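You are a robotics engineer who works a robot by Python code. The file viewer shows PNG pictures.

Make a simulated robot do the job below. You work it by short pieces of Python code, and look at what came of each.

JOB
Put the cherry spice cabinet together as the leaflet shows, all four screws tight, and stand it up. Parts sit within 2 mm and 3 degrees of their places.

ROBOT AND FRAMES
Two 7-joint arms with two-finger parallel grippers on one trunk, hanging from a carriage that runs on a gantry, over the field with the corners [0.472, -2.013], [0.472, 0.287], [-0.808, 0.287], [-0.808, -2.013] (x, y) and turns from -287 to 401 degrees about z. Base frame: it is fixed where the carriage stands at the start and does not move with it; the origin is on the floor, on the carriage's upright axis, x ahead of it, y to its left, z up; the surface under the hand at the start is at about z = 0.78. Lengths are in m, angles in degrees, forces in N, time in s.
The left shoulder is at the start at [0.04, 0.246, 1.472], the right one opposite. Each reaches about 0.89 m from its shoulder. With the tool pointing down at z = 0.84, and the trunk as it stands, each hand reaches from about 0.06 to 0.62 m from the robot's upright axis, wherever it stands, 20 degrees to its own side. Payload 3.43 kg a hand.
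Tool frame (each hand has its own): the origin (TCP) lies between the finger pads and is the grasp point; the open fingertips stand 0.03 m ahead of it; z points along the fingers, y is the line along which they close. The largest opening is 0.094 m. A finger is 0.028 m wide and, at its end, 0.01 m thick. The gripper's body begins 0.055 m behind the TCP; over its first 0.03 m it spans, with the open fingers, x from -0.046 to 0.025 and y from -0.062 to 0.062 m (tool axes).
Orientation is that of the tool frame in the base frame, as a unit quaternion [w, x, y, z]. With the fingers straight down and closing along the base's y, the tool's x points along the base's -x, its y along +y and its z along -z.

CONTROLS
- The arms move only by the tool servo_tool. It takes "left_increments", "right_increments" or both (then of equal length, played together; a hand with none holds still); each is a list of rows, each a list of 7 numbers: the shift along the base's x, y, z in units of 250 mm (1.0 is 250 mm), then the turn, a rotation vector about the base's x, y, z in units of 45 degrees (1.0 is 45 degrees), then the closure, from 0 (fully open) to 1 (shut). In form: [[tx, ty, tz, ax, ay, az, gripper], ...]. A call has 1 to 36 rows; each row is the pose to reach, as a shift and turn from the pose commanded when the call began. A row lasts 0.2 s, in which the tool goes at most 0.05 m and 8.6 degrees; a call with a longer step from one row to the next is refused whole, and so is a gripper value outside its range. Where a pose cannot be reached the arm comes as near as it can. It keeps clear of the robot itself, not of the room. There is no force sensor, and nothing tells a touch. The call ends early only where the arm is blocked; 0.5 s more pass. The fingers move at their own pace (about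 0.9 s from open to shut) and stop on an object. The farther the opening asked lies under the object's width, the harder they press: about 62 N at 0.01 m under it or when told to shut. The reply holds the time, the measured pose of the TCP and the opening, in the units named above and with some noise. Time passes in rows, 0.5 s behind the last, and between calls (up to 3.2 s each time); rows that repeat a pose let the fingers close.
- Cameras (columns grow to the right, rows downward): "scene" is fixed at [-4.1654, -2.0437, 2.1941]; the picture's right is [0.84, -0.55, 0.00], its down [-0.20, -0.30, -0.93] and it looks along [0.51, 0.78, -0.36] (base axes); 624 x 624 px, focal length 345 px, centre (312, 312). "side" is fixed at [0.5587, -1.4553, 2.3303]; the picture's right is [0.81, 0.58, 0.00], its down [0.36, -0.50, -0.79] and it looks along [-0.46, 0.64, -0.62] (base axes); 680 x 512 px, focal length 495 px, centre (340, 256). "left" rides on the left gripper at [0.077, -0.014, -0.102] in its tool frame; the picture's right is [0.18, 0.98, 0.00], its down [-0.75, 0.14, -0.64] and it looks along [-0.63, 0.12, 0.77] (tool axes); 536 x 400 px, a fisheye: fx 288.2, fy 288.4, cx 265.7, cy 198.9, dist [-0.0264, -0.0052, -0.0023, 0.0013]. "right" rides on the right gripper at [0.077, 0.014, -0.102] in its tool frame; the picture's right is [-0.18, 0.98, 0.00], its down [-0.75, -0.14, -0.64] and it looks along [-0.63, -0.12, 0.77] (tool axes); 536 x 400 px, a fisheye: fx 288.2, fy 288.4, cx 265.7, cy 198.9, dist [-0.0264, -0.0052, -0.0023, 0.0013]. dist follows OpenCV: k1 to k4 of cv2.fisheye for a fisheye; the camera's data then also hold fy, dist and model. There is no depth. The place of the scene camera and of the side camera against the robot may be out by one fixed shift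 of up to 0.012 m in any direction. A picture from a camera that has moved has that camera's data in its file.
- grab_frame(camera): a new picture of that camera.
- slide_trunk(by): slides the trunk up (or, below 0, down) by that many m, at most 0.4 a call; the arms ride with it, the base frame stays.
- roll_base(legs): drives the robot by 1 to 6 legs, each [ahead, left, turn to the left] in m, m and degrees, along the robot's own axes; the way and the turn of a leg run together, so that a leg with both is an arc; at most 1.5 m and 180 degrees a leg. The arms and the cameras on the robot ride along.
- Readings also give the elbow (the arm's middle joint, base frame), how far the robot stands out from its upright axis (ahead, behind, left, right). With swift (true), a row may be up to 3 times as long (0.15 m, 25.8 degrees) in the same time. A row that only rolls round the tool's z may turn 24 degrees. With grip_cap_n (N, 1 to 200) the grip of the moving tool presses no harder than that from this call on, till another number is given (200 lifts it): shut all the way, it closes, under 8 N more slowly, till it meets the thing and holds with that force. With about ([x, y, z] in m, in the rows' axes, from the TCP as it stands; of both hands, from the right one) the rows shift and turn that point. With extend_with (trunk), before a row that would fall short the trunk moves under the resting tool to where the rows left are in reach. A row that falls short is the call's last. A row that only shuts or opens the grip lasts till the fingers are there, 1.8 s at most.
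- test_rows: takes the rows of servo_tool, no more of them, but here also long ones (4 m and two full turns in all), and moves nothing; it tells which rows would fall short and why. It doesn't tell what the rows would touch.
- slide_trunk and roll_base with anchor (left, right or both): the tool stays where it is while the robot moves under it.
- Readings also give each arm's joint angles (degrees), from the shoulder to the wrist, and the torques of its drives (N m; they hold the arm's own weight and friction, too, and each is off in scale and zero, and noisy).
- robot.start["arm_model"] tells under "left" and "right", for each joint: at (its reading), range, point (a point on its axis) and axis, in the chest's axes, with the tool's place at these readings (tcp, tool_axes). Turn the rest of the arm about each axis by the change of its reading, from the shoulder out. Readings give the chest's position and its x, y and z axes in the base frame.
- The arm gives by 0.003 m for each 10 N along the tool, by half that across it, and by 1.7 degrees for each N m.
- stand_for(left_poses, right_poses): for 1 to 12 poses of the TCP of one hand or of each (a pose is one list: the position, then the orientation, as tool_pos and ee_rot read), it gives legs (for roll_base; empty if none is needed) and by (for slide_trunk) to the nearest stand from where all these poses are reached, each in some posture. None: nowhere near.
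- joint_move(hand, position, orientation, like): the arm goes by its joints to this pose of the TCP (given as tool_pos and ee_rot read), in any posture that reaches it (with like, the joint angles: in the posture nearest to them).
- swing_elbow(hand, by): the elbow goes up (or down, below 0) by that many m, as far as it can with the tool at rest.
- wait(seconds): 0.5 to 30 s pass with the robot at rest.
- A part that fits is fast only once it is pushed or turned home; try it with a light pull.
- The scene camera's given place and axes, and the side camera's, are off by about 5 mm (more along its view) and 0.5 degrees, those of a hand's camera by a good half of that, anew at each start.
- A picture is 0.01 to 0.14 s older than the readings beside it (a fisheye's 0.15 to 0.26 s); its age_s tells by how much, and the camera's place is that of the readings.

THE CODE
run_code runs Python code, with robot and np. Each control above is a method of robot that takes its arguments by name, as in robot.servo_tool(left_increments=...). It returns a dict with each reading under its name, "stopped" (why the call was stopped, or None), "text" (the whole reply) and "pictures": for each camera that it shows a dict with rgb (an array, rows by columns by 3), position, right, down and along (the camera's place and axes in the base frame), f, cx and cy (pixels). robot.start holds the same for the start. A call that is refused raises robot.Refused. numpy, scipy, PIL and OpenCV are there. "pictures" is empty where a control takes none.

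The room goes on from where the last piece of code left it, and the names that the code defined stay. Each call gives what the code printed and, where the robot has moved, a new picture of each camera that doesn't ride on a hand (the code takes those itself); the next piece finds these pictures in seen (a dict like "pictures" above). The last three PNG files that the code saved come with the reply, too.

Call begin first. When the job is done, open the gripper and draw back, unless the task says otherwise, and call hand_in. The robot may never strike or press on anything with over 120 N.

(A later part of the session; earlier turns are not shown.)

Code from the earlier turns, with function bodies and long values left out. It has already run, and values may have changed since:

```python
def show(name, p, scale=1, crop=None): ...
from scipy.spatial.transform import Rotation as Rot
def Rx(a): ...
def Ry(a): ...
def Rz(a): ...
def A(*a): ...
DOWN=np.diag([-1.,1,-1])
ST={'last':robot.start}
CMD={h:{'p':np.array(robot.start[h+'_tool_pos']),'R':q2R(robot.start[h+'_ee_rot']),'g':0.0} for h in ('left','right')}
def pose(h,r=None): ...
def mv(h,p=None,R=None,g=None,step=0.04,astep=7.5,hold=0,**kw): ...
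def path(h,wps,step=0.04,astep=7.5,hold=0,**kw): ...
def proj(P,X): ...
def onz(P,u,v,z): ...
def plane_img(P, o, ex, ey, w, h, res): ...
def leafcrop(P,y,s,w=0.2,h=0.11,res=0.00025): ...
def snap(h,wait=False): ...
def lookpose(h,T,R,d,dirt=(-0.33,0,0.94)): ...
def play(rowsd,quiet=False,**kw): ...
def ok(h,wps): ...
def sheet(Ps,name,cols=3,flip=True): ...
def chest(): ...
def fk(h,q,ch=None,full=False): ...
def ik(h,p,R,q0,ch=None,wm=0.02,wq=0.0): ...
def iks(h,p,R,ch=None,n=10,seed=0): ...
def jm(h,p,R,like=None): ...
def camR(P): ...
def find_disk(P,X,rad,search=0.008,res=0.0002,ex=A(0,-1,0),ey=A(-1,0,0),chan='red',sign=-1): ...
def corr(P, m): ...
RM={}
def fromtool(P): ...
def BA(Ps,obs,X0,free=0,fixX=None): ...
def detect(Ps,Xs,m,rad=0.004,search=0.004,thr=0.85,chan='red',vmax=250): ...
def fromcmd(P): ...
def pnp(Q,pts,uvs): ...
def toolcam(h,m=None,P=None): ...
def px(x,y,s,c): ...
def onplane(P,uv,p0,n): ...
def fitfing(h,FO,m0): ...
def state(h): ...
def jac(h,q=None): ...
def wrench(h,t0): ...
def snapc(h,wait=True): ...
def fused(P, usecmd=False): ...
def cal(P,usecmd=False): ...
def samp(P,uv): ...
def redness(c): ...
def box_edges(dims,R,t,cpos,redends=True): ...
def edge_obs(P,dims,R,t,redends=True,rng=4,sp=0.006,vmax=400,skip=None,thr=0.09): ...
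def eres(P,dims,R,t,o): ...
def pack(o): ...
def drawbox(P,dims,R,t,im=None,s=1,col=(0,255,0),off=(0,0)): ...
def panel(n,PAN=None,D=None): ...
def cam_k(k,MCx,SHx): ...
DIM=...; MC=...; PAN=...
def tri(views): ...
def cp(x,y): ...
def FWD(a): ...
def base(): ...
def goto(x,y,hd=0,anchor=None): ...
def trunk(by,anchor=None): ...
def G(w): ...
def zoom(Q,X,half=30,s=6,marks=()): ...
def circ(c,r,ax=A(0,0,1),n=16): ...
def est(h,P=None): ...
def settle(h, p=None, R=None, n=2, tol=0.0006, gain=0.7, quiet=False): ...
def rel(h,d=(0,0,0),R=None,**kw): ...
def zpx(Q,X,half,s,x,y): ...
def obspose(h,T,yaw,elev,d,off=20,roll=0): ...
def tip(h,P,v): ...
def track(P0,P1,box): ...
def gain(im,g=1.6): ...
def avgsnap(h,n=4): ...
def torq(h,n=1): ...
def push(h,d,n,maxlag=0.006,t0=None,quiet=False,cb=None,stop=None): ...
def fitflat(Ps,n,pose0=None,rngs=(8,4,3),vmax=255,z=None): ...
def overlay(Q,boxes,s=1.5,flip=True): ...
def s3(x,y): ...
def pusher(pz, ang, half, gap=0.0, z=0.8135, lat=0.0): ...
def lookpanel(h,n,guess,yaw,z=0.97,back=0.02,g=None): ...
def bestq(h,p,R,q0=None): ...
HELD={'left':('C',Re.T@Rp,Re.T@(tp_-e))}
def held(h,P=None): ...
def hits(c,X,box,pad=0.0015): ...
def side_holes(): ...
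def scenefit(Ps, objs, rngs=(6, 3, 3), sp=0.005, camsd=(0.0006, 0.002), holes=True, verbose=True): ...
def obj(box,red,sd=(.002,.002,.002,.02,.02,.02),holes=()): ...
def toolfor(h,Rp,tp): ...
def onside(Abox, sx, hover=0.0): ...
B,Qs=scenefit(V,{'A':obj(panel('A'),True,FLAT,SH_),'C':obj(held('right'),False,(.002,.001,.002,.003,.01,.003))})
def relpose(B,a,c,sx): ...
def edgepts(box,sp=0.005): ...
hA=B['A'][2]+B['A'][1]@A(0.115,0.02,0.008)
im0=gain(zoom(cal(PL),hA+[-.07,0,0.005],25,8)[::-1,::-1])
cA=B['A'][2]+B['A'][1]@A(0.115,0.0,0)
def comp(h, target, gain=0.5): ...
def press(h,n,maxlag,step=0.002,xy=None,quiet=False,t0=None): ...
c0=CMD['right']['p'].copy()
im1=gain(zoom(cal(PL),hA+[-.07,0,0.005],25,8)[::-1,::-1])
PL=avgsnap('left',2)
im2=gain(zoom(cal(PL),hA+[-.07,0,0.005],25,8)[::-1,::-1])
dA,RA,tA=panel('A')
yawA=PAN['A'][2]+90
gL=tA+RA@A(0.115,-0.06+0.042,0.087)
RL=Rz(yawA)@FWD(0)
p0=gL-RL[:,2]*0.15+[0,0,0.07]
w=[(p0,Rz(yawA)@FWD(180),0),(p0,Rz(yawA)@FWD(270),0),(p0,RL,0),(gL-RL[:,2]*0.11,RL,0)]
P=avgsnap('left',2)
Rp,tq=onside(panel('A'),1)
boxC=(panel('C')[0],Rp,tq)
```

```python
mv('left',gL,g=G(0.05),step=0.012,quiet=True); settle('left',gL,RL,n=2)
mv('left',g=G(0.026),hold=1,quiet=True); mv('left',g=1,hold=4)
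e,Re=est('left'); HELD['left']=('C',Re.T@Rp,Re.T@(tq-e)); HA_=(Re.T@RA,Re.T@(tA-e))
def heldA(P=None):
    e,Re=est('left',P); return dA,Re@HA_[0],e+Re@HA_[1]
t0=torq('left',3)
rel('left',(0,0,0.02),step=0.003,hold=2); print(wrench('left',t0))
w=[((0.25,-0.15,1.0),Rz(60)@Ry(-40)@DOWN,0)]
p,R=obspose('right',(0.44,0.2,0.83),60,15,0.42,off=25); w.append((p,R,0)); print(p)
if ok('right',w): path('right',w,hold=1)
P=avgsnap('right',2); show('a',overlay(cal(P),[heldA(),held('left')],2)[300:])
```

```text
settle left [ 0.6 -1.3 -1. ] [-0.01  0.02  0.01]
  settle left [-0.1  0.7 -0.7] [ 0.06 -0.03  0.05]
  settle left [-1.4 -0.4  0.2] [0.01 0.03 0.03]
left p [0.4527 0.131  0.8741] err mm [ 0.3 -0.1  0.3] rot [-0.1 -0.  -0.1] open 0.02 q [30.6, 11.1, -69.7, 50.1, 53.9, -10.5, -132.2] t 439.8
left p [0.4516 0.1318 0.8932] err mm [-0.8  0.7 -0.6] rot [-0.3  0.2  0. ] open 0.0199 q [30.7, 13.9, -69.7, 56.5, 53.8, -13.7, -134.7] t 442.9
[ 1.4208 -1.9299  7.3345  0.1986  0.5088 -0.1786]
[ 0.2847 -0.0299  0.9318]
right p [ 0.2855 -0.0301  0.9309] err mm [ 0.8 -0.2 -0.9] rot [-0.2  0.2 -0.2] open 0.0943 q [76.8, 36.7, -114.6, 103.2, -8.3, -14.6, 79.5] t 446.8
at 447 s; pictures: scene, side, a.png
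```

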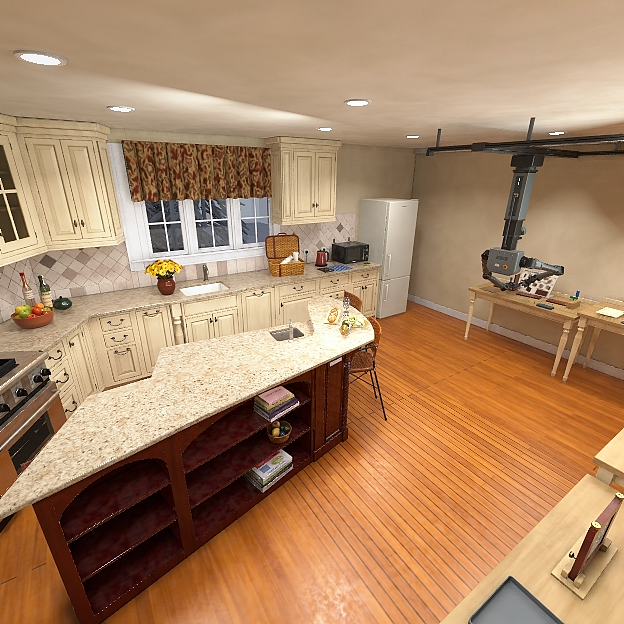

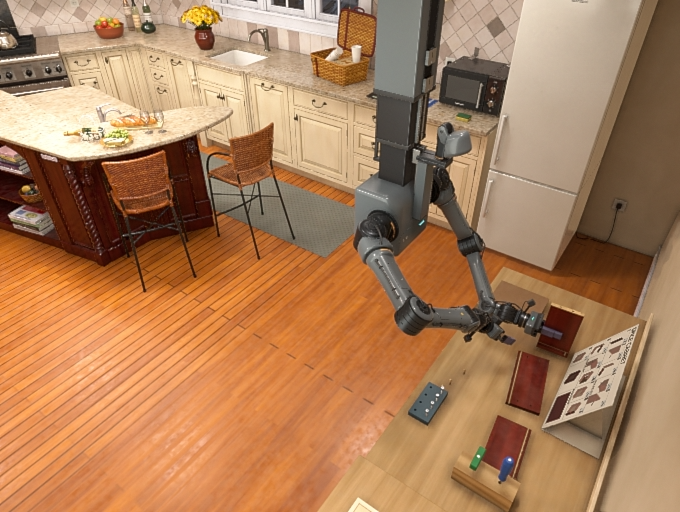

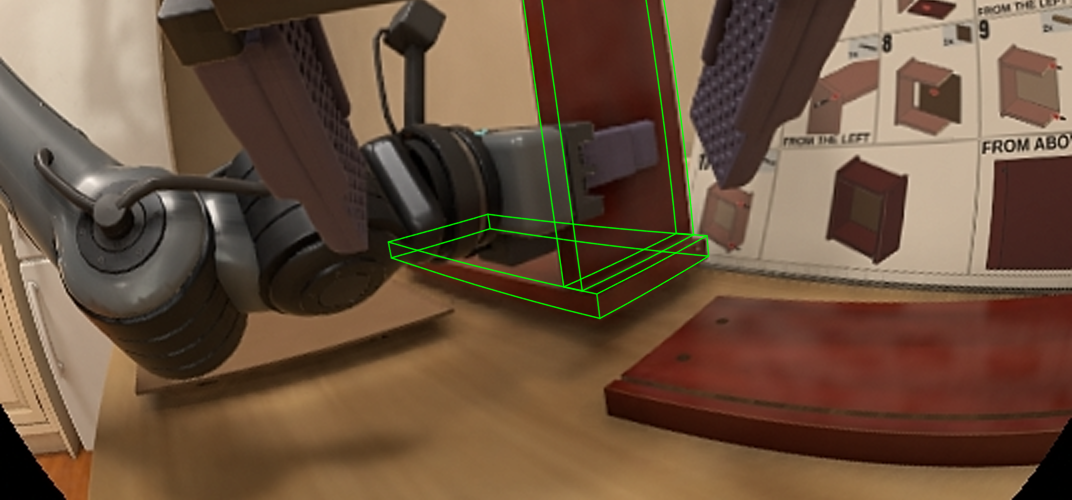

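```python
w=[((0.22,-0.2,1.0),Rz(70)@Ry(-40)@DOWN,0),((0.16,-0.42,1.02),Rz(120)@DOWN,0)]
if ok('right',w): path('right',w,quiet=True)
rel('left',(-0.03,0,0.05),step=0.012,quiet=True)
trunk(0.11)
pf=A(0.30,0.10,1.085); Y=Rz(-10)
w=[(pf,Y@FWD(0),None),(pf,Y@FWD(-90),None),(pf,Y@FWD(-180),None)]
if ok('left',w):
    path('left',w[:1],step=0.015,astep=4)
    path('left',w[1:2],astep=5); 
    path('left',w[2:],astep=5,hold=1)
```

```text
chest [-0.2157, -0.0212, 1.4305] [('left', array([0.4233, 0.1335, 1.0539])), ('right', array([ 0.1603, -0.4196,  1.1306]))]
left p [0.2981 0.1001 1.0829] err mm [-1.9  0.1 -2.1] rot [-0.3 -0.1 -0.1] open 0.02 q [22.1, 36.4, -78.5, 104.2, 59.9, -18.5, -151.6] t 457.8
left p [0.299  0.0988 1.0849] err mm [-1.  -1.2 -0.1] rot [ 0.3 -0.2  0.1] open 0.0199 q [12.3, 33.4, -64.8, 105.3, 51.3, -14.1, -67.0] t 461.9
left p [0.3013 0.0983 1.0839] err mm [ 1.3 -1.7 -1.1] rot [-0.2  0.3  0.2] open 0.02 q [1.6, 27.2, -49.0, 106.7, 39.6, -10.0, 16.7] t 465.9
at 466 s; pictures: scene, side
```

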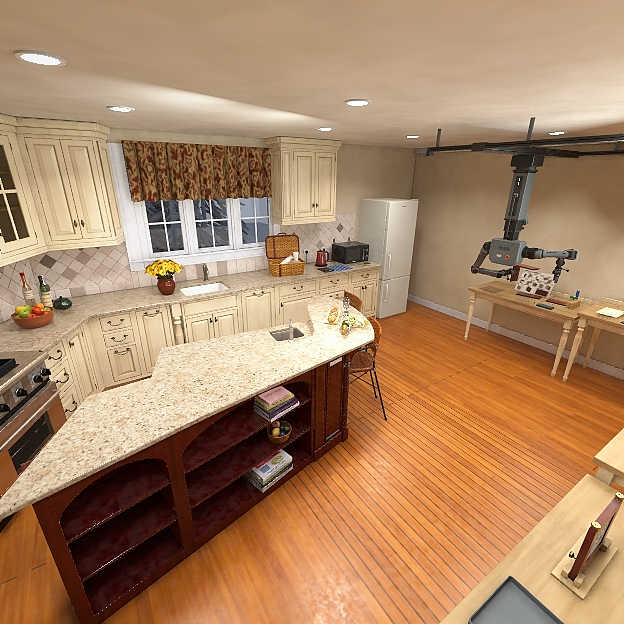

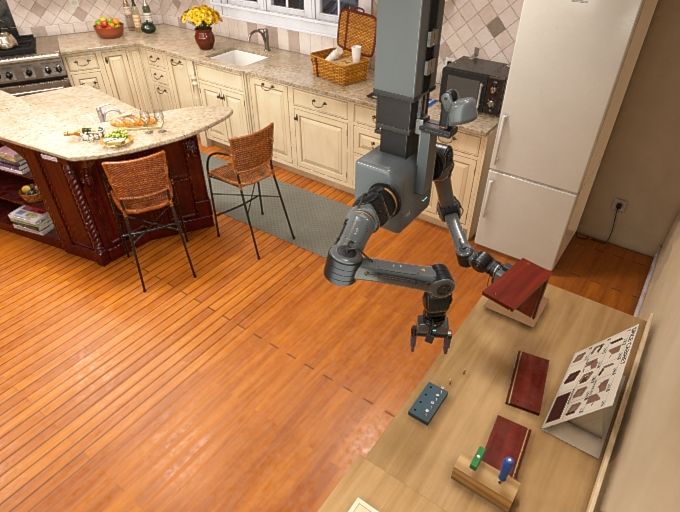

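```python
qL=[4,32,-58,83,12,28,26]; qR=[85,20,-116,95,-63,-6,15]
for (bx,by,bz),(sx,sy),yaw in [((-0.10,-0.05,1.42),(0.26,0.02),-45),((-0.12,-0.05,1.42),(0.26,0.0),-35),((-0.12,0.0,1.42),(0.26,0.0),-40),((-0.15,-0.05,1.40),(0.26,0.02),-30),((-0.10,-0.0,1.45),(0.27,0.0),-45)]:
    ch=(A(bx,by,bz),np.eye(3)); print((bx,by,bz),(sx,sy),yaw)
    for h,p,R,q in [('left',(sx,sy,0.9084),Rz(yaw)@FWD(180),qL),('right',(sx,sy,1.04),Rz(170)@DOWN,qR),('right',(sx,sy,1.16),Rz(170)@DOWN,qR),('right',(0.2,-0.32,0.85),Rz(180)@DOWN,qR),('right',(0.427,-0.549,0.91),Rz(90)@DOWN,qR),('right',(0.427,-0.549,1.03),Rz(90)@DOWN,qR)]:
        a=ik(h,np.array(p),R,q,ch); print('   ',h,p,np.round(a[0]).astype(int),'%.3f %d'%a[1:])
```

```text
(-0.1, -0.05, 1.42) (0.26, 0.02) -45
    left (0.26, 0.02, 0.9084) [ -3  35 -62  87  24  28  26] 0.000 56
    right (0.26, 0.02, 1.04) [  94   -5 -115   97  -64    1   21] 0.000 17
    right (0.26, 0.02, 1.16) [ 114   -4 -112  105  -61   17   29] 0.000 19
    right (0.2, -0.32, 0.85) [ 40  54 -87 105 -56 -35 -52] 0.000 28
    right (0.427, -0.549, 0.91) [ 67  45 -98  46 -61   5   3] 0.000 23
    right (0.427, -0.549, 1.03) [  88   55 -112   66  -68    8   14] 0.000 16
(-0.12, -0.05, 1.42) (0.26, 0.0) -35
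    left (0.26, 0.0, 0.9084) [ -4  28 -60  85  31  23  24] 0.000 50
    right (0.26, 0.0, 1.04) [  95   -2 -116   97  -63    2   18] 0.000 20
    right (0.26, 0.0, 1.16) [ 114   -1 -114  105  -61   17   25] 0.000 22
    right (0.2, -0.32, 0.85) [ 43  53 -89 102 -57 -33 -51] 0.000 27
    right (0.427, -0.549, 0.91) [  68   39 -102   36  -61   10    1] 0.000 23
    right (0.427, -0.549, 1.03) [  87   50 -113   60  -68   11   12] 0.000 16
(-0.12, 0.0, 1.42) (0.26, 0.0) -40
    left (0.26, 0.0, 0.9084) [ -1  24 -63  83  27  22  22] 0.000 46
    right (0.26, 0.0, 1.04) [  96    6 -118  104  -62   -1   17] 0.000 21
    right (0.26, 0.0, 1.16) [ 115    7 -115  112  -61   15   24] 0.000 23
    right (0.2, -0.32, 0.85) [ 39  59 -84 101 -54 -30 -59] 0.000 29
    right (0.427, -0.549, 0.91) [  70   35 -124   24  -51   31    6] 0.001 22
    right (0.427, -0.549, 1.03) [  86   49 -113   49  -68   15    3] 0.000 16
(-0.15, -0.05, 1.4) (0.26, 0.02) -30
    left (0.26, 0.02, 0.9084) [ -4  28 -57  88  32  18  24] 0.000 51
    right (0.26, 0.02, 1.04) [  97   -5 -116   89  -64    7   15] 0.000 17
    right (0.26, 0.02, 1.16) [ 116   -4 -114   97  -61   23   21] 0.000 19
    right (0.2, -0.32, 0.85) [ 52  51 -94 101 -59 -29 -48] 0.000 25
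    right (0.427, -0.549, 0.91) [  73   31 -121   26  -56   26    7] 0.001 24
    right (0.427, -0.549, 1.03) [  90   44 -117   50  -69   17    9] 0.000 15
(-0.1, -0.0, 1.45) (0.27, 0.0) -45
    left (0.27, 0.0, 0.9084) [  0  23 -63  76  22  29  22] 0.000 45
    right (0.27, 0.0, 1.04) [  91    6 -118  102  -63   -5   15] 0.000 21
    right (0.27, 0.0, 1.16) [ 111    6 -116  113  -61   10   24] 0.000 23
    right (0.2, -0.32, 0.85) [ 30  57 -77  98 -51 -33 -65] 0.000 33
    right (0.427, -0.549, 0.91) [  66   36 -118   25  -51   26    4] 0.001 23
    right (0.427, -0.549, 1.03) [  81   53 -108   53  -66   11    3] 0.000 17
at 466 s; pictures: none, as the robot has not moved
```

```python
RS=Rz(-35)@FWD(180)
w=[((0.17,0.02,0.98),RS,None)]
if ok('left',w): path('left',w,step=0.015,astep=4)
mv('right',(0.12,-0.44,1.10),Rz(180)@DOWN,quiet=True)
goto(-0.12,-0.04)
mv('left',(0.26,0.0,0.92),RS,step=0.012,quiet=True); settle('left',A(0.26,0,0.92),RS,n=1)
o=push('left',(0,0,-0.0015),14,maxlag=0.002)
```

```text
left p [0.1693 0.0184 0.9793] err mm [-0.7 -1.6 -0.7] rot [-0.   0.3  0. ] open 0.02 q [-3.7, 32.1, -61.3, 98.7, 30.4, 12.9, 20.9] t 469.0
base [-0.1199 -0.0334  0.4   ] chest [-0.1227, -0.0364, 1.4307] [('left', array([0.2627, 0.0038, 0.9797])), ('right', array([ 0.2128, -0.454 ,  1.0999]))]
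  settle left [-0.9  0.   0.4] [-0.01  0.1   0.33]
  settle left [1.1 0.6 0.4] [ 0.23 -0.31 -0.2 ]
0 cmd [0.2594 0.     0.9188] at [ 0.259  -0.0006  0.9196] lag 0.8 F [-0.  0.  0.] rot [-0.2  0.2 -0. ] 
1 cmd [0.2594 0.     0.9173] at [ 0.2584 -0.0013  0.9177] lag 0.5 F [ 1. -1.  1.] rot [-0.1  0.2  0. ] 
2 cmd [0.2594 0.     0.9158] at [ 0.2588 -0.0014  0.9161] lag 0.4 F [ 0. -1. -1.] rot [-0.2  0.2 -0.1] 
3 cmd [0.2594 0.     0.9143] at [ 0.2584 -0.0004  0.9139] lag -0.4 F [ 1. -1. -0.] rot [-0.2  0.2 -0. ] 
4 cmd [0.2594 0.     0.9128] at [ 0.2578 -0.0006  0.9118] lag -0.9 F [-1.  1.  1.] rot [-0.1  0.1  0. ] 
5 cmd [0.2594 0.     0.9113] at [ 0.2591 -0.0008  0.9118] lag 0.5 F [ 1. -1. -2.] rot [-0.2  0.1 -0.1] 
6 cmd [0.2594 0.     0.9098] at [0.2588 0.0001 0.9085] lag -1.3 F [ 1. -1. -2.] rot [-0.2  0.1 -0.1] 
7 cmd [0.2594 0.     0.9083] at [ 0.2587 -0.0008  0.9078] lag -0.5 F [-1.  1. -3.] rot [-0.3  0.1 -0.1] 
8 cmd [0.2594 0.     0.9068] at [ 0.2589 -0.0003  0.9077] lag 0.9 F [  4.  -3. -14.] rot [-0.2  0.  -0. ] 
9 cmd [0.2594 0.     0.9053] at [ 0.2605 -0.0007  0.9075] lag 2.2 F [  1.  -1. -10.] rot [-0.3 -0.  -0.1]
at 483 s; pictures: scene, side
```

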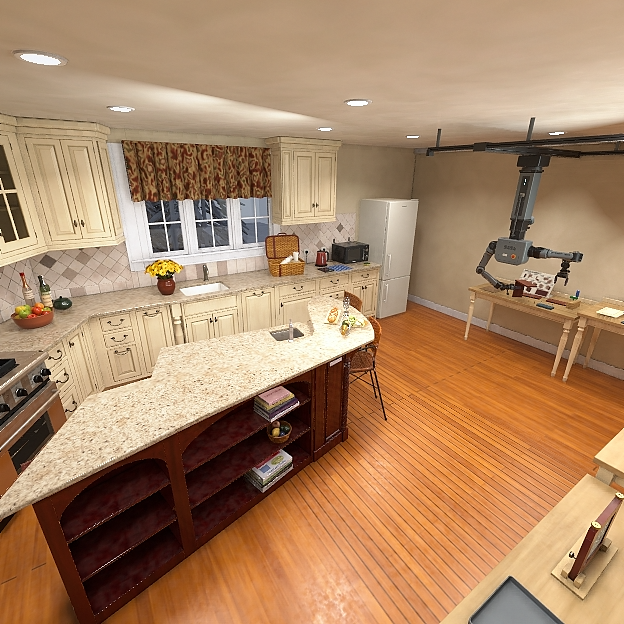

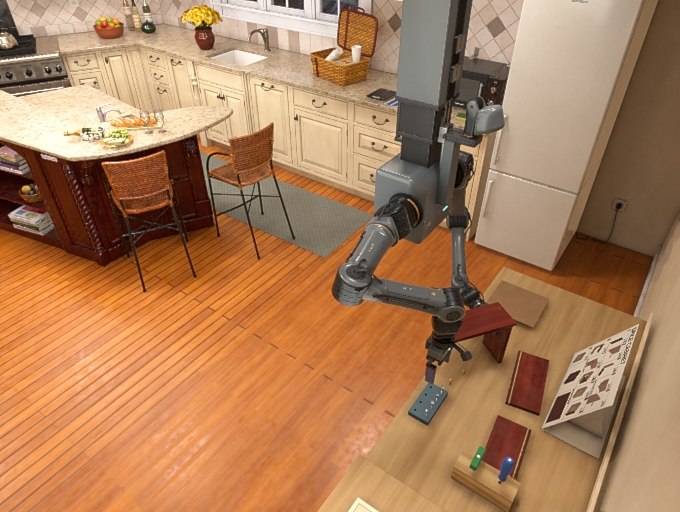

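```python
bA=heldA(); bC=held('left'); HS=bA[2]+bA[1]@A(0.115,-0.025,-0.008); print(HS)
path('right',[((0.22,-0.3,1.12),None,0),(HS+[0,0,0.11],None,0)],quiet=True)
mv('right',HS+[0,0,0.06],Rz(180)@DOWN,step=0.01,quiet=True); settle('right',n=1)
RS_=[]
for yaw in (180,120,60,120,180,240,300):
    mv('right',None,Rz(yaw)@DOWN,astep=15,hold=1,quiet=True); RS_.append(avgsnap('right',2))
mv('right',None,Rz(180)@DOWN,astep=15,quiet=True)
R=Rz(180)@Ry(14)@DOWN; mv('right',lookpose('right',HS,R,0.17,(-0.24,0,0.97)),R,hold=1); PV=avgsnap('right',3); print(cal(PV)['position']-HS)
tl=[plane_img(cal(P),HS+[.012,.012,0],A(0,-1,0),A(-1,0,0),.024,.024,.00015) for P in RS_+[PV]]
show('a',gain(np.hstack(tl),1.3)); show('b',overlay(cal(RS_[0]),[bA,bC],1.2))
```

```text
[0.2546 0.0041 1.002 ]
  settle right [ 0.7  2.  -0.6] [-0.03  0.21  0.26]
  settle right [-0.3  0.1 -0.6] [ 0.2   0.   -0.06]
right p [0.2051 0.0035 1.0557] err mm [ 0.9 -1.1  1.9] rot [ 0.  -0.1 -0.2] open 0.0943 q [94.7, -4.8, -115.4, 113.1, -70.9, -18.1, 27.6] t 506.3
[ 0.0043 -0.0161  0.1727]
at 507 s; pictures: scene, side, a.png, b.png
```

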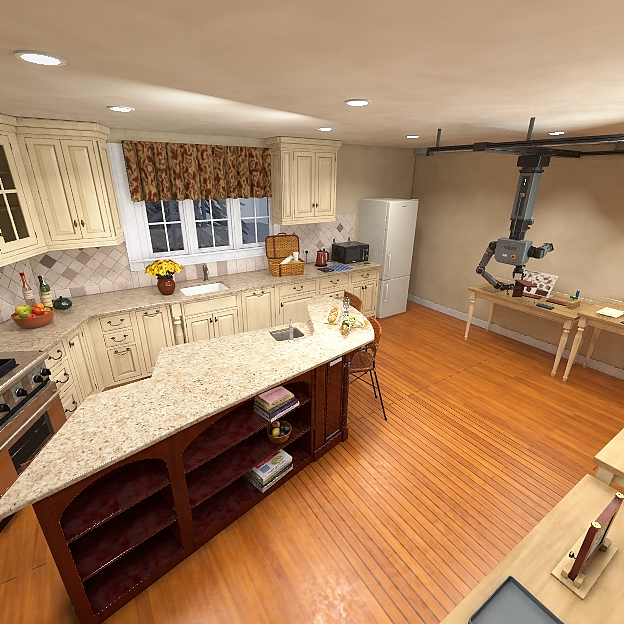

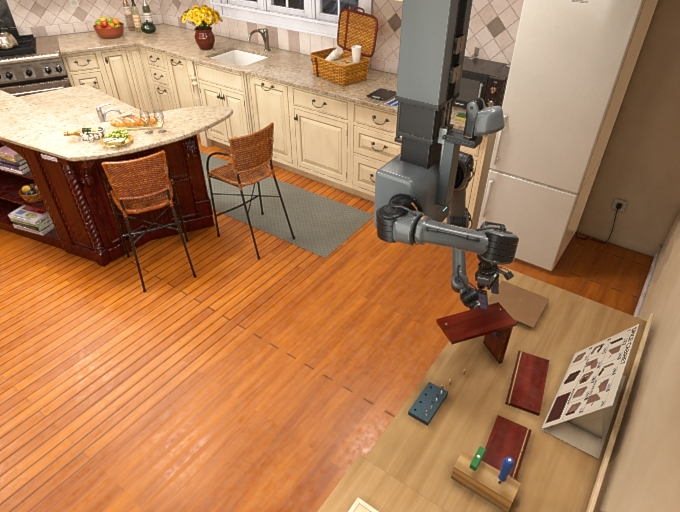

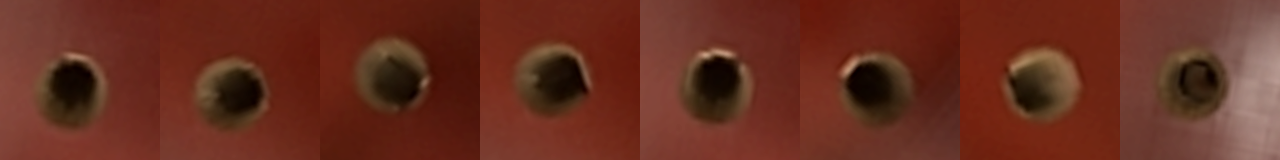

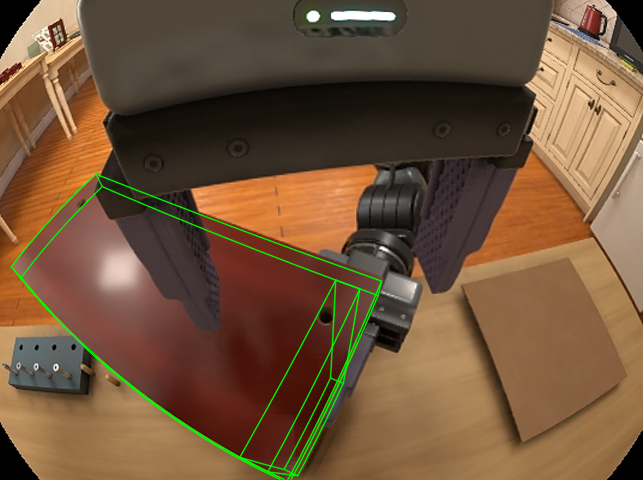

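```python
def holetool(P,X,rad=0.0052,chan='red',search=0.004):
    Q=cal(P); Y,sc,_=find_disk(Q,X,rad,search,chan=chan); e,Re=est(P['cam'],P); return Y,Re.T@(Y-e),Re,sc,e
M=[];b=[]
for P in RS_:
    Y,yt,Re,sc,e=holetool(P,HS); print(Y,np.round(yt*1000,2),'%.2f'%sc,e)
    Rn=P['cR']; M.append(np.c_[Rn.T[:2,:2],np.eye(2)]); b.append(yt[:2])
x=np.linalg.lstsq(np.vstack(M),np.concatenate(b),rcond=None)[0]; print('d world',x[:2]*1000,'c tool',x[2:]*1000,'res',(np.vstack(M)@x-np.concatenate(b))*1000)
SC=[A(0.2012,-0.4425+0.04*i,0.834) for i in range(4)]
path('right',[(CMD['right']['p']+[0,0,0.06],Rz(180)@DOWN,0),((0.22,-0.44,1.10),None,None),(SC[0]+[0,0,0.08],None,None)],quiet=True)
mv('right',SC[0]+[0,0,0.045],g=G(0.035),step=0.01,quiet=True); settle('right',n=1)
P=avgsnap('right',3); Q=cal(P)
show('a',np.hstack([zoom(Q,SC[0]-[0,0,.015],35,7,[circ(SC[0],.005),circ(SC[0]-[0,0,.034],.004)]),zoom(Q,SC[1]-[0,0,.015],35,7)]))
```

```text
[0.2525 0.0056 1.002 ] [-2.49 -1.88 60.6 ] 0.91 [0.255  0.0039 1.0626]
[0.252  0.0053 1.002 ] [-2.    1.69 59.54] 0.90 [0.2546 0.0044 1.0615]
[0.2546 0.0056 1.002 ] [-0.59  0.77 60.52] 0.84 [0.2551 0.0048 1.0625]
[0.2542 0.0052 1.002 ] [-1.52  0.5  60.67] 0.93 [0.2552 0.0042 1.0626]
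[0.2531 0.005  1.002 ] [-1.64 -0.38 59.84] 0.91 [0.2545 0.0047 1.0618]
[0.2528 0.0046 1.002 ] [-0.8  -2.12 61.  ] 0.88 [0.2546 0.0041 1.063 ]
[0.253  0.0044 1.002 ] [ 0.49 -1.14 60.65] 0.85 [0.2541 0.0044 1.0626]
d world [-1.4845  0.5591] c tool [-0.6219 -0.3492] res [ 0.3846  0.9723  0.1475 -1.037   0.2261  0.443  -0.3288  0.1534 -0.4647 -0.5286 -0.0775  0.2097  0.1127 -0.2128]
  settle right [-0.7  1.6 -0.6] [0.14 0.17 0.22]
  settle right [0.1 1.  0.4] [0.11 0.13 0.23]
at 515 s; pictures: scene, side, a.png
```

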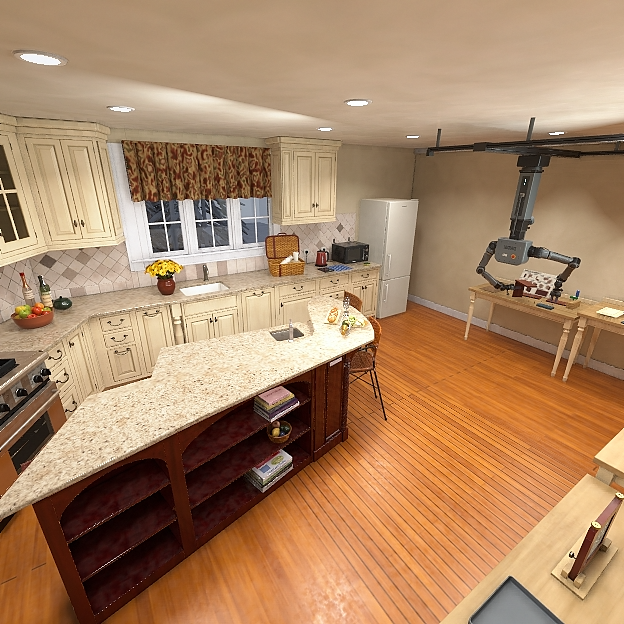

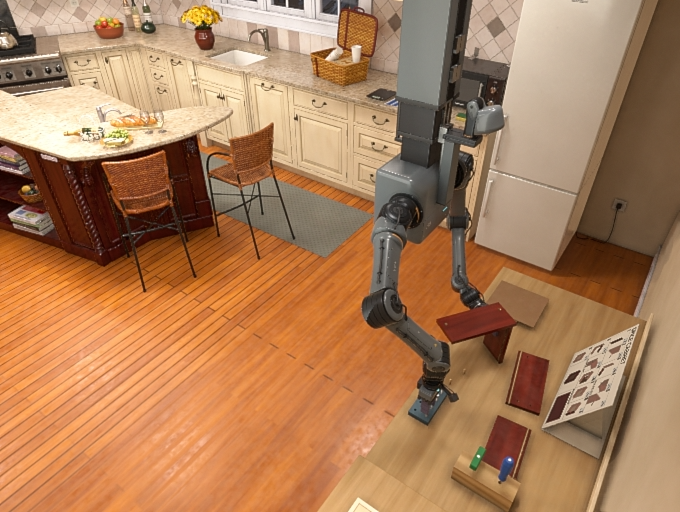

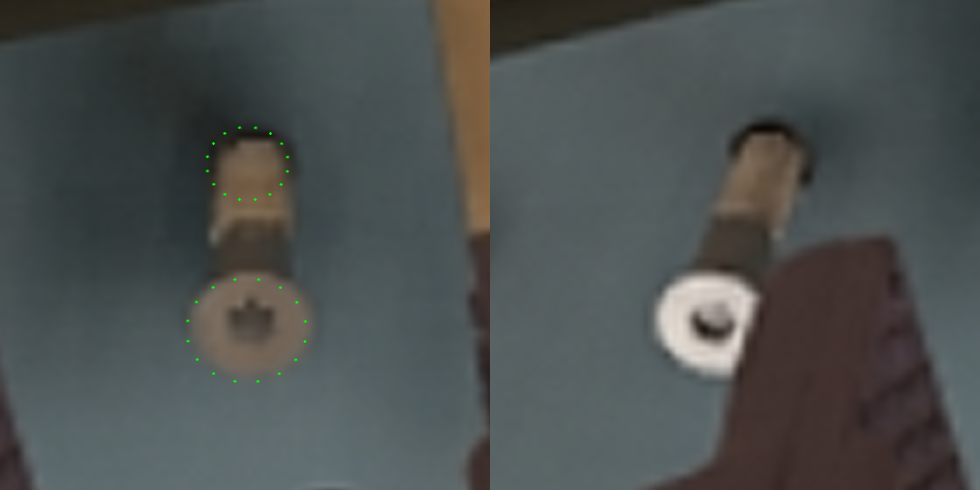

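```python
MC['right'][:3]+=RM['right'].T@A(0.0005,0.0005,0)
Q=cal(P); SC[0]=onz(Q,*zpx(cal(P),SC[0]-[0,0,.015],35,7,251,324),0.834) if False else SC[0]
uvh=None
MCtmp=MC['right'].copy(); MC['right'][:3]-=RM['right'].T@A(0.0005,0.0005,0); uvh=zpx(cal(P),SC[0]-[0,0,.015],35,7,251,324); MC['right']=MCtmp
h0=onz(cal(P),*uvh,0.834); e,_=est('right',P); print(h0,e)
rel('right',(h0-e)*[1,1,0]+[0,0,0.856-e[2]],g=G(0.022),step=0.006,hold=1)
P=avgsnap('right',2); T=toolcam('right',P=P); im1=zoom(T,(0,0,0.035),45,5,[circ((0,0,0.022),.0052)])
mv('right',g=G(0.015),hold=1,quiet=True); mv('right',g=1,hold=4)
zg=est('right')[0][2]
rel('right',(0,0,0.04),step=0.005,hold=1); rel('right',(0.06,0,0.02),hold=1)
P=avgsnap('right',3); T=toolcam('right',P=P); ax=np.array([[0,0,z] for z in np.arange(0.03,0.0801,0.005)])
show('a',gain(np.hstack([im1,zoom(T,(0,0,0.05),45,5,[ax])]),1.3)); print(zg)
```

```text
[ 0.2022 -0.4435  0.834 ] [ 0.2012 -0.4435  0.8787]
right p [ 0.2021 -0.4439  0.8564] err mm [ 0.4 -2.5  0.5] rot [-0.1 -0.1 -0.2] open 0.0217 q [68.6, 63.0, -124.9, 97.1, -36.6, -15.4, -59.8] t 516.4
right p [ 0.2024 -0.4439  0.8565] err mm [ 0.7 -2.5  0.6] rot [-0.  -0.1 -0.2] open 0.008 q [68.6, 63.0, -124.8, 97.1, -36.6, -15.4, -59.8] t 519.5
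right p [ 0.2017 -0.4435  0.8958] err mm [-0.  -2.1 -0.1] rot [-0.  -0.1 -0.2] open 0.008 q [73.0, 67.8, -123.3, 103.6, -42.6, -16.6, -59.0] t 521.4
right p [ 0.2615 -0.4423  0.9187] err mm [-0.2 -0.9  2.8] rot [-0.1 -0.1 -0.2] open 0.008 q [76.3, 63.4, -119.5, 97.4, -48.9, -11.2, -57.9] t 522.4
0.8557902029209041
at 523 s; pictures: scene, side, a.png
```

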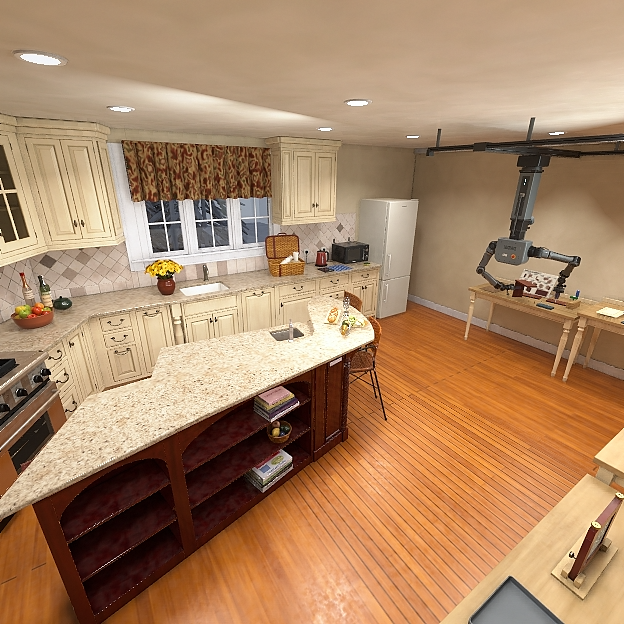

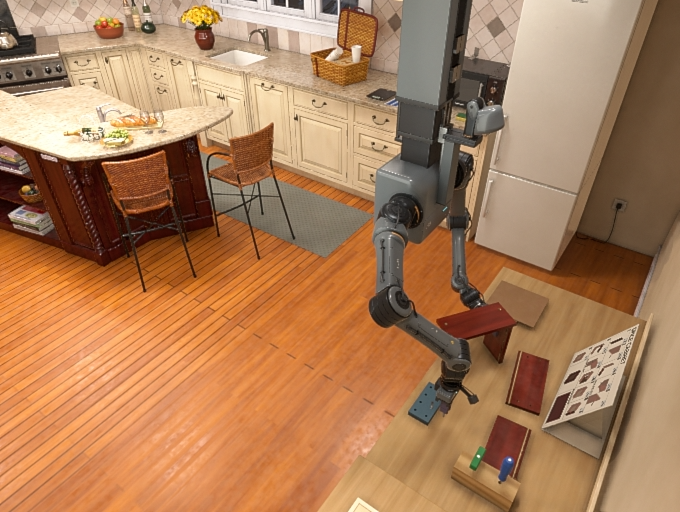

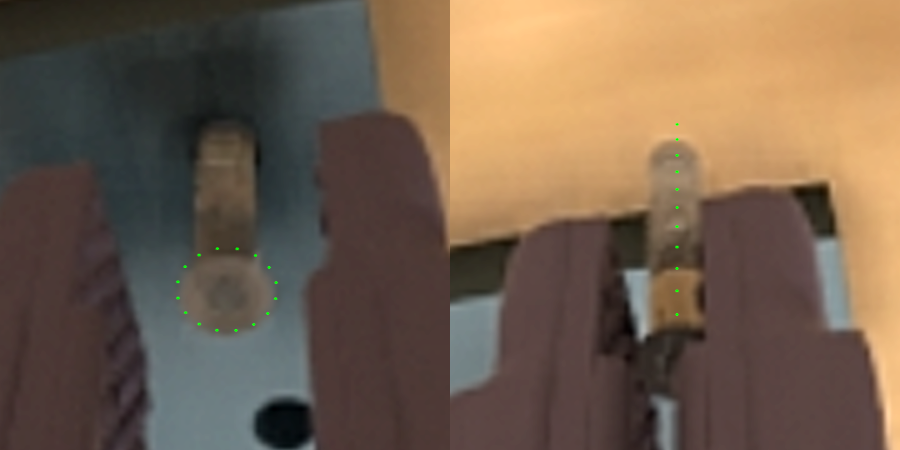

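```python
HS=A(0.2532,0.0051,1.002)
w=[((0.28,-0.40,1.13),None,None),((0.28,-0.15,1.13),Rz(250)@DOWN,None),(HS+[0,0,0.11],Rz(330)@DOWN,None)]
if ok('right',w): path('right',w,quiet=True)
tgt=HS+[0,0,0.072+0.014]
mv('right',tgt,step=0.008,quiet=True); settle('right',tgt,n=2)
P=avgsnap('right',3); Y,yt,Re,sc,e=holetool(P,HS); print(Y,yt*1000,sc); T=toolcam('right',P=P)
show('a',gain(zoom(T,(0,0,0.075),35,6,[ax,circ(yt,.0052)]),1.3))
```

```text
settle right [-0.5  0.3 -1.2] [-0.34  0.09 -0.11]
  settle right [-0.4  0.5 -1.1] [ 0.14 -0.24 -0.09]
  settle right [0.2 0.5 0.2] [ 0.14 -0.29 -0.09]
[0.2531 0.0048 1.002 ] [-0.2076  0.5967 85.7987] 0.8209207057952881
at 533 s; pictures: scene, side, a.png
```

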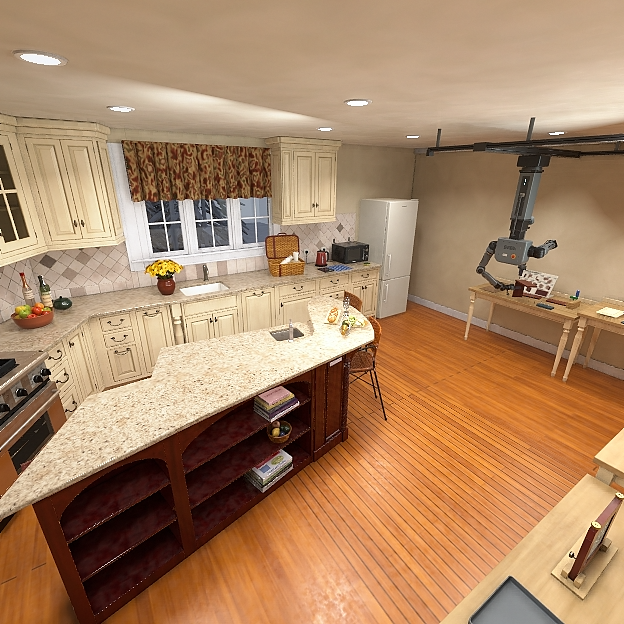

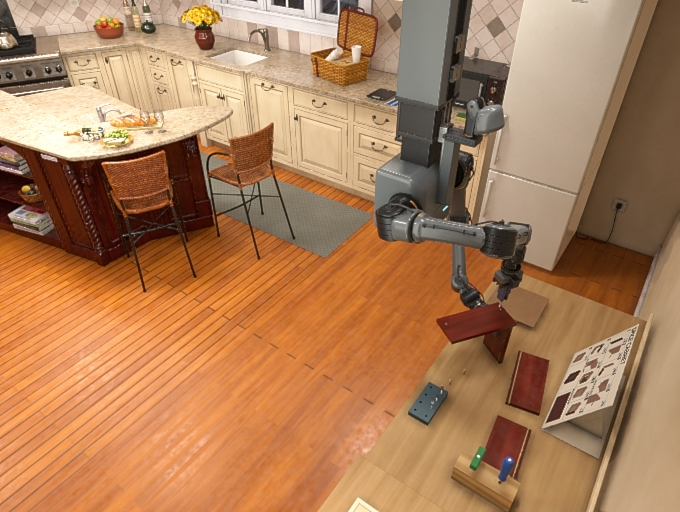

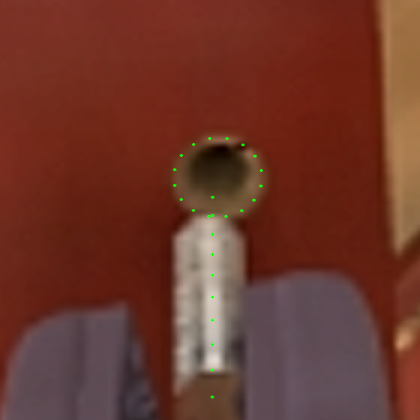

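```python
rel('right',CMD['right']['R']@A(-0.0002,0.0009,0)+[0,0,-0.008],step=0.004,quiet=True)
o=push('right',(0,0,-0.002),20,maxlag=0.003)
P=avgsnap('right',2); T=toolcam('right',P=P); show('a',gain(zoom(T,(0,0,0.05),35,6,[ax]),1.3))
```

```text
0 cmd [0.2532 0.0063 1.0764] at [0.2537 0.004  1.0763] lag -0.2 F [ 2.  1. -0.] rot [0.1 0.1 0.2] 
1 cmd [0.2532 0.0063 1.0744] at [0.2549 0.005  1.074 ] lag -0.5 F [ 1.  1. -2.] rot [0.1 0.2 0.2] 
2 cmd [0.2532 0.0063 1.0724] at [0.254  0.0048 1.0724] lag 0.0 F [ 1.  1. -2.] rot [0.1 0.2 0.2] 
3 cmd [0.2532 0.0063 1.0704] at [0.2533 0.0045 1.0704] lag -0.0 F [-0. -1. -0.] rot [0.1 0.2 0.1] 
4 cmd [0.2532 0.0063 1.0684] at [0.2537 0.0054 1.0701] lag 1.6 F [ 0. -0. -2.] rot [0.1 0.1 0.2] 
5 cmd [0.2532 0.0063 1.0664] at [0.253  0.0054 1.0683] lag 1.8 F [ 0.  0. -2.] rot [0.2 0.2 0.2] 
6 cmd [0.2532 0.0063 1.0644] at [0.253  0.0055 1.0649] lag 0.4 F [-1. -2. -0.] rot [0.2 0.1 0.2] 
7 cmd [0.2532 0.0063 1.0624] at [0.2531 0.0057 1.0634] lag 1.0 F [ 1.  2. -2.] rot [0.2 0.2 0.2] 
8 cmd [0.2532 0.0063 1.0604] at [0.2532 0.0042 1.0613] lag 0.9 F [-1.  1. -1.] rot [0.2 0.1 0.2] 
9 cmd [0.2532 0.0063 1.0584] at [0.2533 0.0061 1.059 ] lag 0.6 F [-2. -1. -0.] rot [0.1 0.2 0.1] 
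10 cmd [0.2532 0.0063 1.0564] at [0.2532 0.0064 1.0569] lag 0.4 F [ 0.  1. -1.] rot [0.1 0.2 0.1] 
11 cmd [0.2532 0.0063 1.0544] at [0.2532 0.0063 1.0567] lag 2.3 F [ 0. -0. -7.] rot [0.2 0.1 0.1] 
12 cmd [0.2532 0.0063 1.0524] at [0.2539 0.0065 1.0556] lag 3.2 F [  1.   3. -10.] rot [0.3 0.2 0.2]
at 543 s; pictures: scene, side, a.png
```

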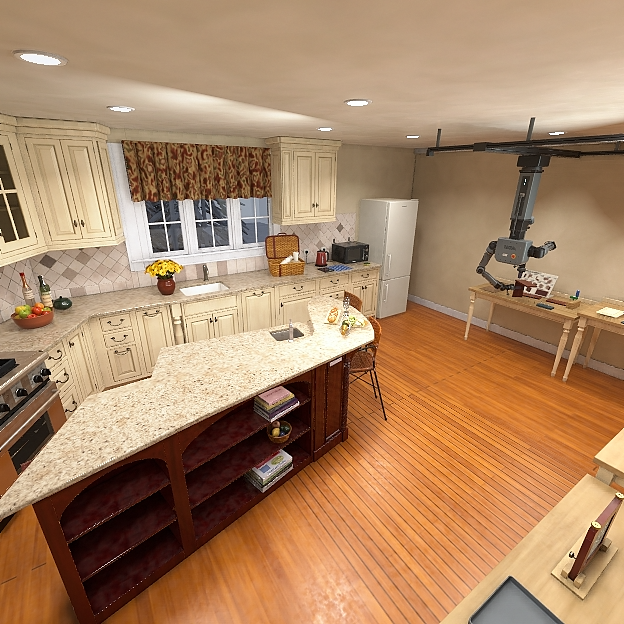

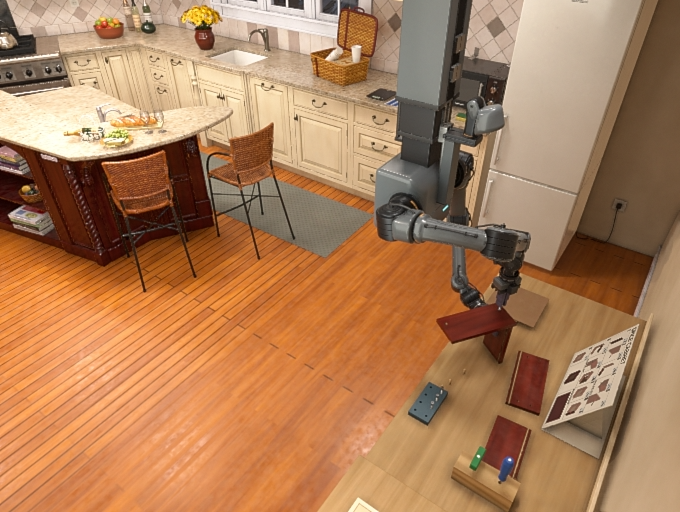

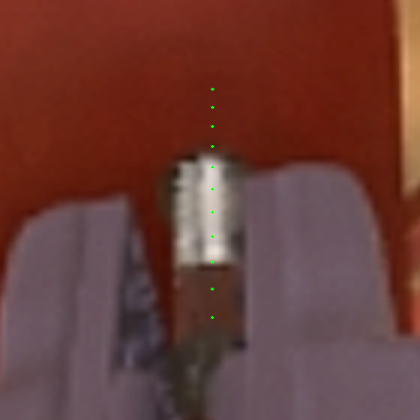

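```python
def yawof(R): return np.degrees(np.arctan2(-R[1,0],-R[0,0]))
def turn(h,deg,dz=0.0,astep=20,hold=0,g=None):
    # roll about the tool's own z by deg (positive = clockwise seen from behind the hand)
    c=CMD[h]; n=int(np.ceil(abs(deg)/astep)); rows=[]
    for i in range(1,n+1): rows.append((c['p']+c['R'][:,2]*dz*i/n,c['R']@Rz(deg*i/n),c['g'] if g is None else g))
    rows+=[rows[-1]]*hold
    return play({h:rows},quiet=True)
def stat(h,tag=''):
    e,Re=est(h); r=ST['last']; d=np.degrees(Rot.from_matrix(CMD[h]['R'].T@Re).as_rotvec())
    print(tag,'at',e,'err',np.round((e-CMD[h]['p'])*1000,1),'rot(tool)',np.round(d,1),'q7',r[h+'_joint angles'][6],'t7',r[h+'_joint torques'][6],'open',r[h+'_opening'],'| L',pose('left' if h=='right' else 'right')[0])
    return e,d
for i in range(5):
    turn('right',58,astep=15); stat('right',i)
P=avgsnap('right',2); T=toolcam('right',P=P); show('a',gain(zoom(T,(0,0,0.05),35,6,[ax]),1.3))
```

```text
0 at [0.2537 0.0044 1.0552] err [ 0.5 -1.9  2.8] rot(tool) [ 0.   0.4 -0.6] q7 -85.8 t7 0.1 open 0.0079 | L [ 0.2614 -0.001   0.9075]
1 at [0.2542 0.004  1.0549] err [ 1.  -2.3  2.4] rot(tool) [-0.1  0.3 -0.3] q7 -27.8 t7 0.07 open 0.0081 | L [ 0.2612 -0.0011  0.9073]
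2 at [0.2537 0.0054 1.0543] err [ 0.5 -0.9  1.9] rot(tool) [ 0.   0.1 -0.1] q7 30.0 t7 0.08 open 0.0086 | L [ 0.2611 -0.001   0.9072]
3 at [0.2531 0.0051 1.0539] err [-0.1 -1.2  1.5] rot(tool) [ 0.1 -0.   0.2] q7 88.0 t7 0.16 open 0.0079 | L [ 0.2604 -0.0001  0.9067]
4 at [0.2524 0.0053 1.0534] err [-0.8 -1.   0.9] rot(tool) [-0.  -0.   0.1] q7 144.8 t7 0.11 open 0.0085 | L [ 0.2601 -0.0004  0.9067]
at 550 s; pictures: scene, side, a.png
```

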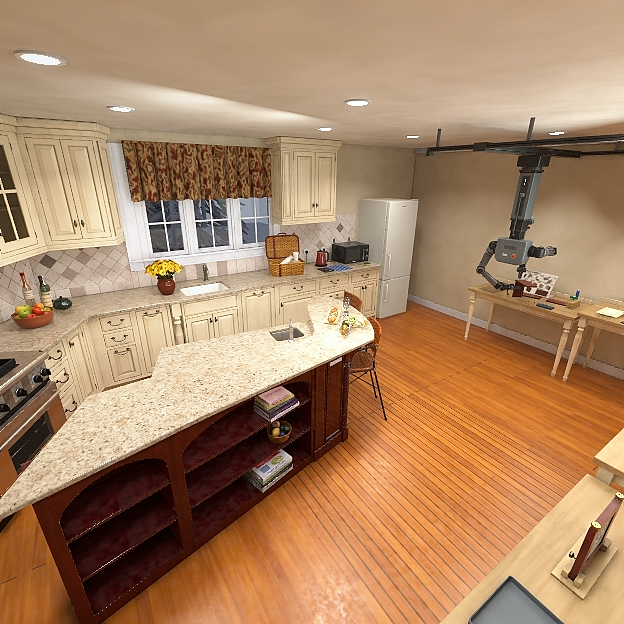

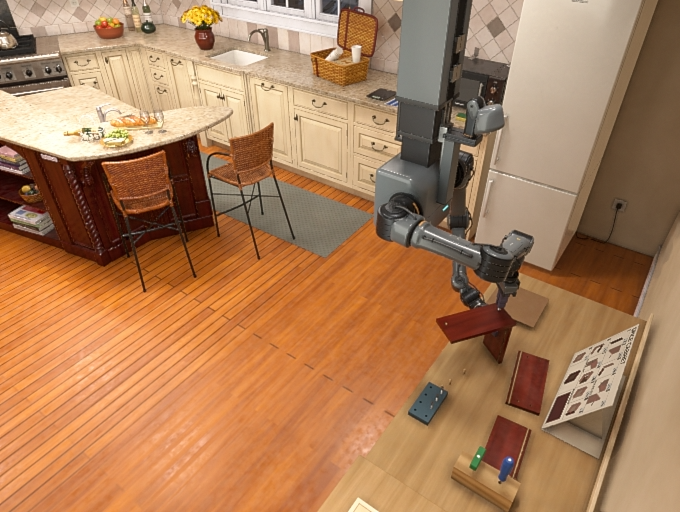

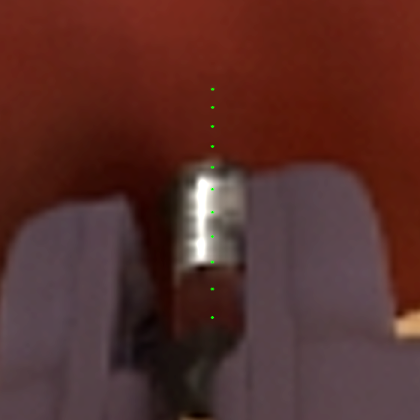

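```python
mv('right',g=G(0.022),hold=2,quiet=True)
def headz(P,xy,z0,show_=False):
    # slide a 10 mm disk along the upright through xy, score the ring edge
    Q=cal(P); best=[]
    zs=np.arange(z0-0.008,z0+0.008,0.0002); a=np.arange(48)*2*np.pi/48; 
    for z in zs:
        sc=[]
        for dy in (-0.0008,-0.0004,0,0.0004,0.0008):
            c=A(xy[0],xy[1],z)+P['cR'][:,1]*dy; ring=np.c_[np.cos(a),np.sin(a),0*a]
            ci=samp(Q,proj(Q,c+ring*0.0044)[None])[0]; co=samp(Q,proj(Q,c+ring*0.0058)[None])[0]
            sc.append(np.minimum(np.linalg.norm(ci-co,axis=1),60).mean())
        best.append(max(sc))
    return zs[int(np.argmax(best))],max(best)
ims=[]
for k in range(3):
    if k: turn('right',-145,astep=22,hold=1)
    P=avgsnap('right',2); z,sc=headz(P,HS,1.031); print(z,sc); ims.append(zoom(cal(P),A(HS[0],HS[1],1.025),28,6,[circ(A(HS[0],HS[1],z),.0051)]))
show('a',gain(np.hstack(ims),1.5))
```

```text
1.0329999999999988 56.16122
1.0349999999999986 37.320045
1.0339999999999987 51.57665
at 557 s; pictures: scene, side, a.png
```

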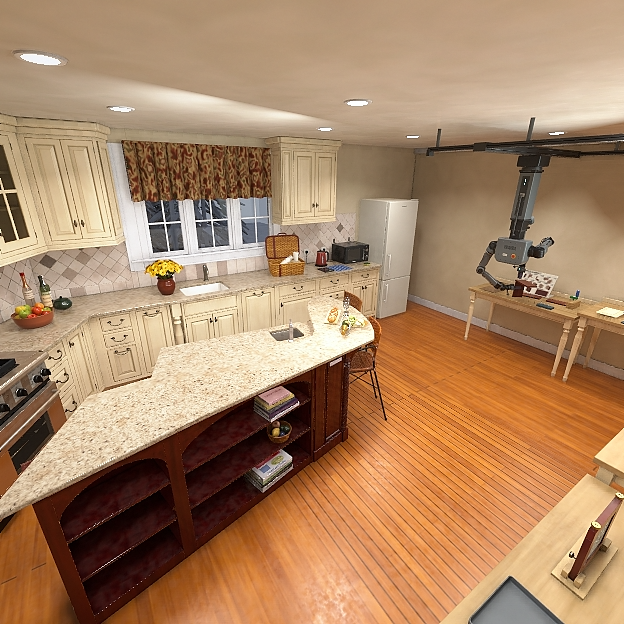

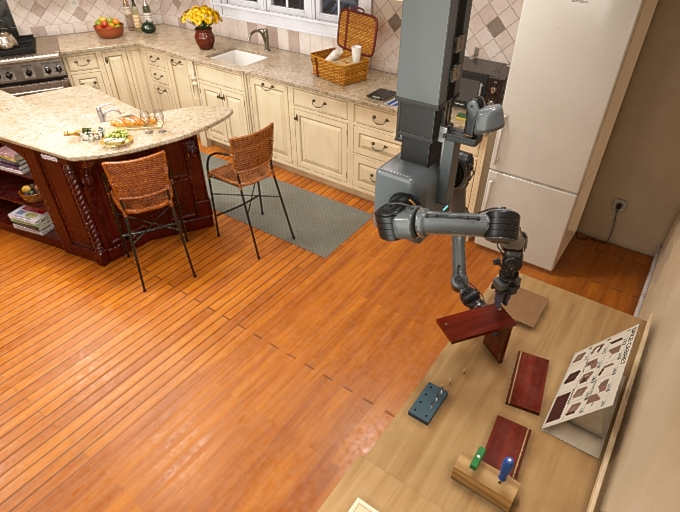

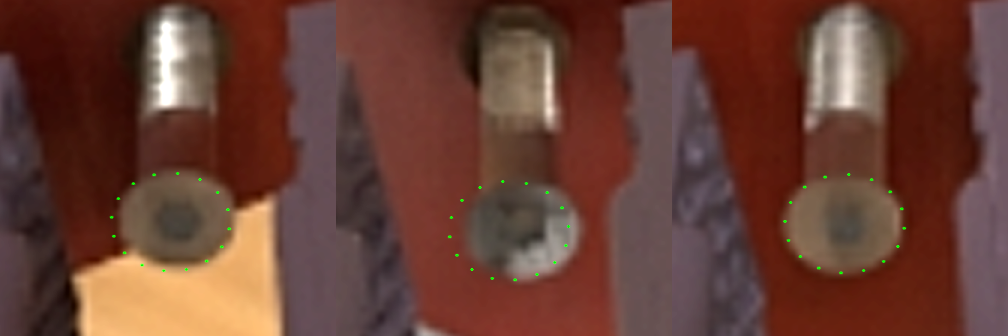

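```python
def fstroke(h,xy,zhead,deg=290,pre=0.002,pitch=0.003,verbose=True):
    e,_=est(h); rel(h,(0,0,zhead+0.023-e[2]),quiet=True,step=0.004)
    mv(h,g=1,hold=3,quiet=True); rel(h,(0,0,-pre),quiet=True)
    for k in range(2):
        turn(h,deg/2,dz=pitch*deg/720,astep=20)
        if verbose: stat(h)
    rel(h,(0,0,pre),quiet=True)
    mv(h,g=G(0.022),hold=1,quiet=True); zs=[]
    for k in range(3):
        if k: turn(h,-deg/2,astep=22,hold=1)
        P=avgsnap(h,1); zs.append(headz(P,xy,zhead-0.002)[0])
    z=(zs[0]+2*zs[1]+zs[2])/4; print('head',np.round(zs,4),round(z,4)); return z
zh=1.034
for i in range(3): zh=fstroke('right',HS,zh)
```

```text
at [0.2535 0.0049 1.0554] err [ 0.4 -1.4  2.1] rot(tool) [-0.   0.1 -0.2] q7 1.1 t7 0.12 open 0.0085 | L [0.2605 0.0001 0.9064]
 at [0.2542 0.0055 1.0524] err [ 1.1 -0.8  0.3] rot(tool) [-0.1 -0.  -0.2] q7 145.3 t7 0.19 open 0.0085 | L [0.2598 0.0003 0.907 ]
head [1.032  1.0346 1.0324] 1.0334
 at [0.2535 0.0043 1.0557] err [ 0.3 -2.   2.3] rot(tool) [ 0.2  0.1 -0.2] q7 1.0 t7 0.15 open 0.0081 | L [0.2603 0.0005 0.9065]
 at [0.2529 0.0038 1.0531] err [-0.3 -2.4  1. ] rot(tool) [-0.4  0.   0. ] q7 144.8 t7 0.08 open 0.0081 | L [0.2598 0.     0.9063]
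head [1.0318 1.0348 1.0322] 1.0334
 at [0.2529 0.0065 1.0543] err [-0.3  0.2  2.3] rot(tool) [ 0.   0.  -0.2] q7 1.2 t7 0.12 open 0.0082 | L [0.2584 0.0007 0.9053]
 at [0.2535 0.0052 1.0515] err [ 0.3 -1.   0.8] rot(tool) [-0.1 -0.3  0.3] q7 146.1 t7 0.09 open 0.0086 | L [ 0.259  -0.001   0.9062]
head [1.0314 1.0364 1.0312] 1.0338
at 603 s; pictures: scene, side
```

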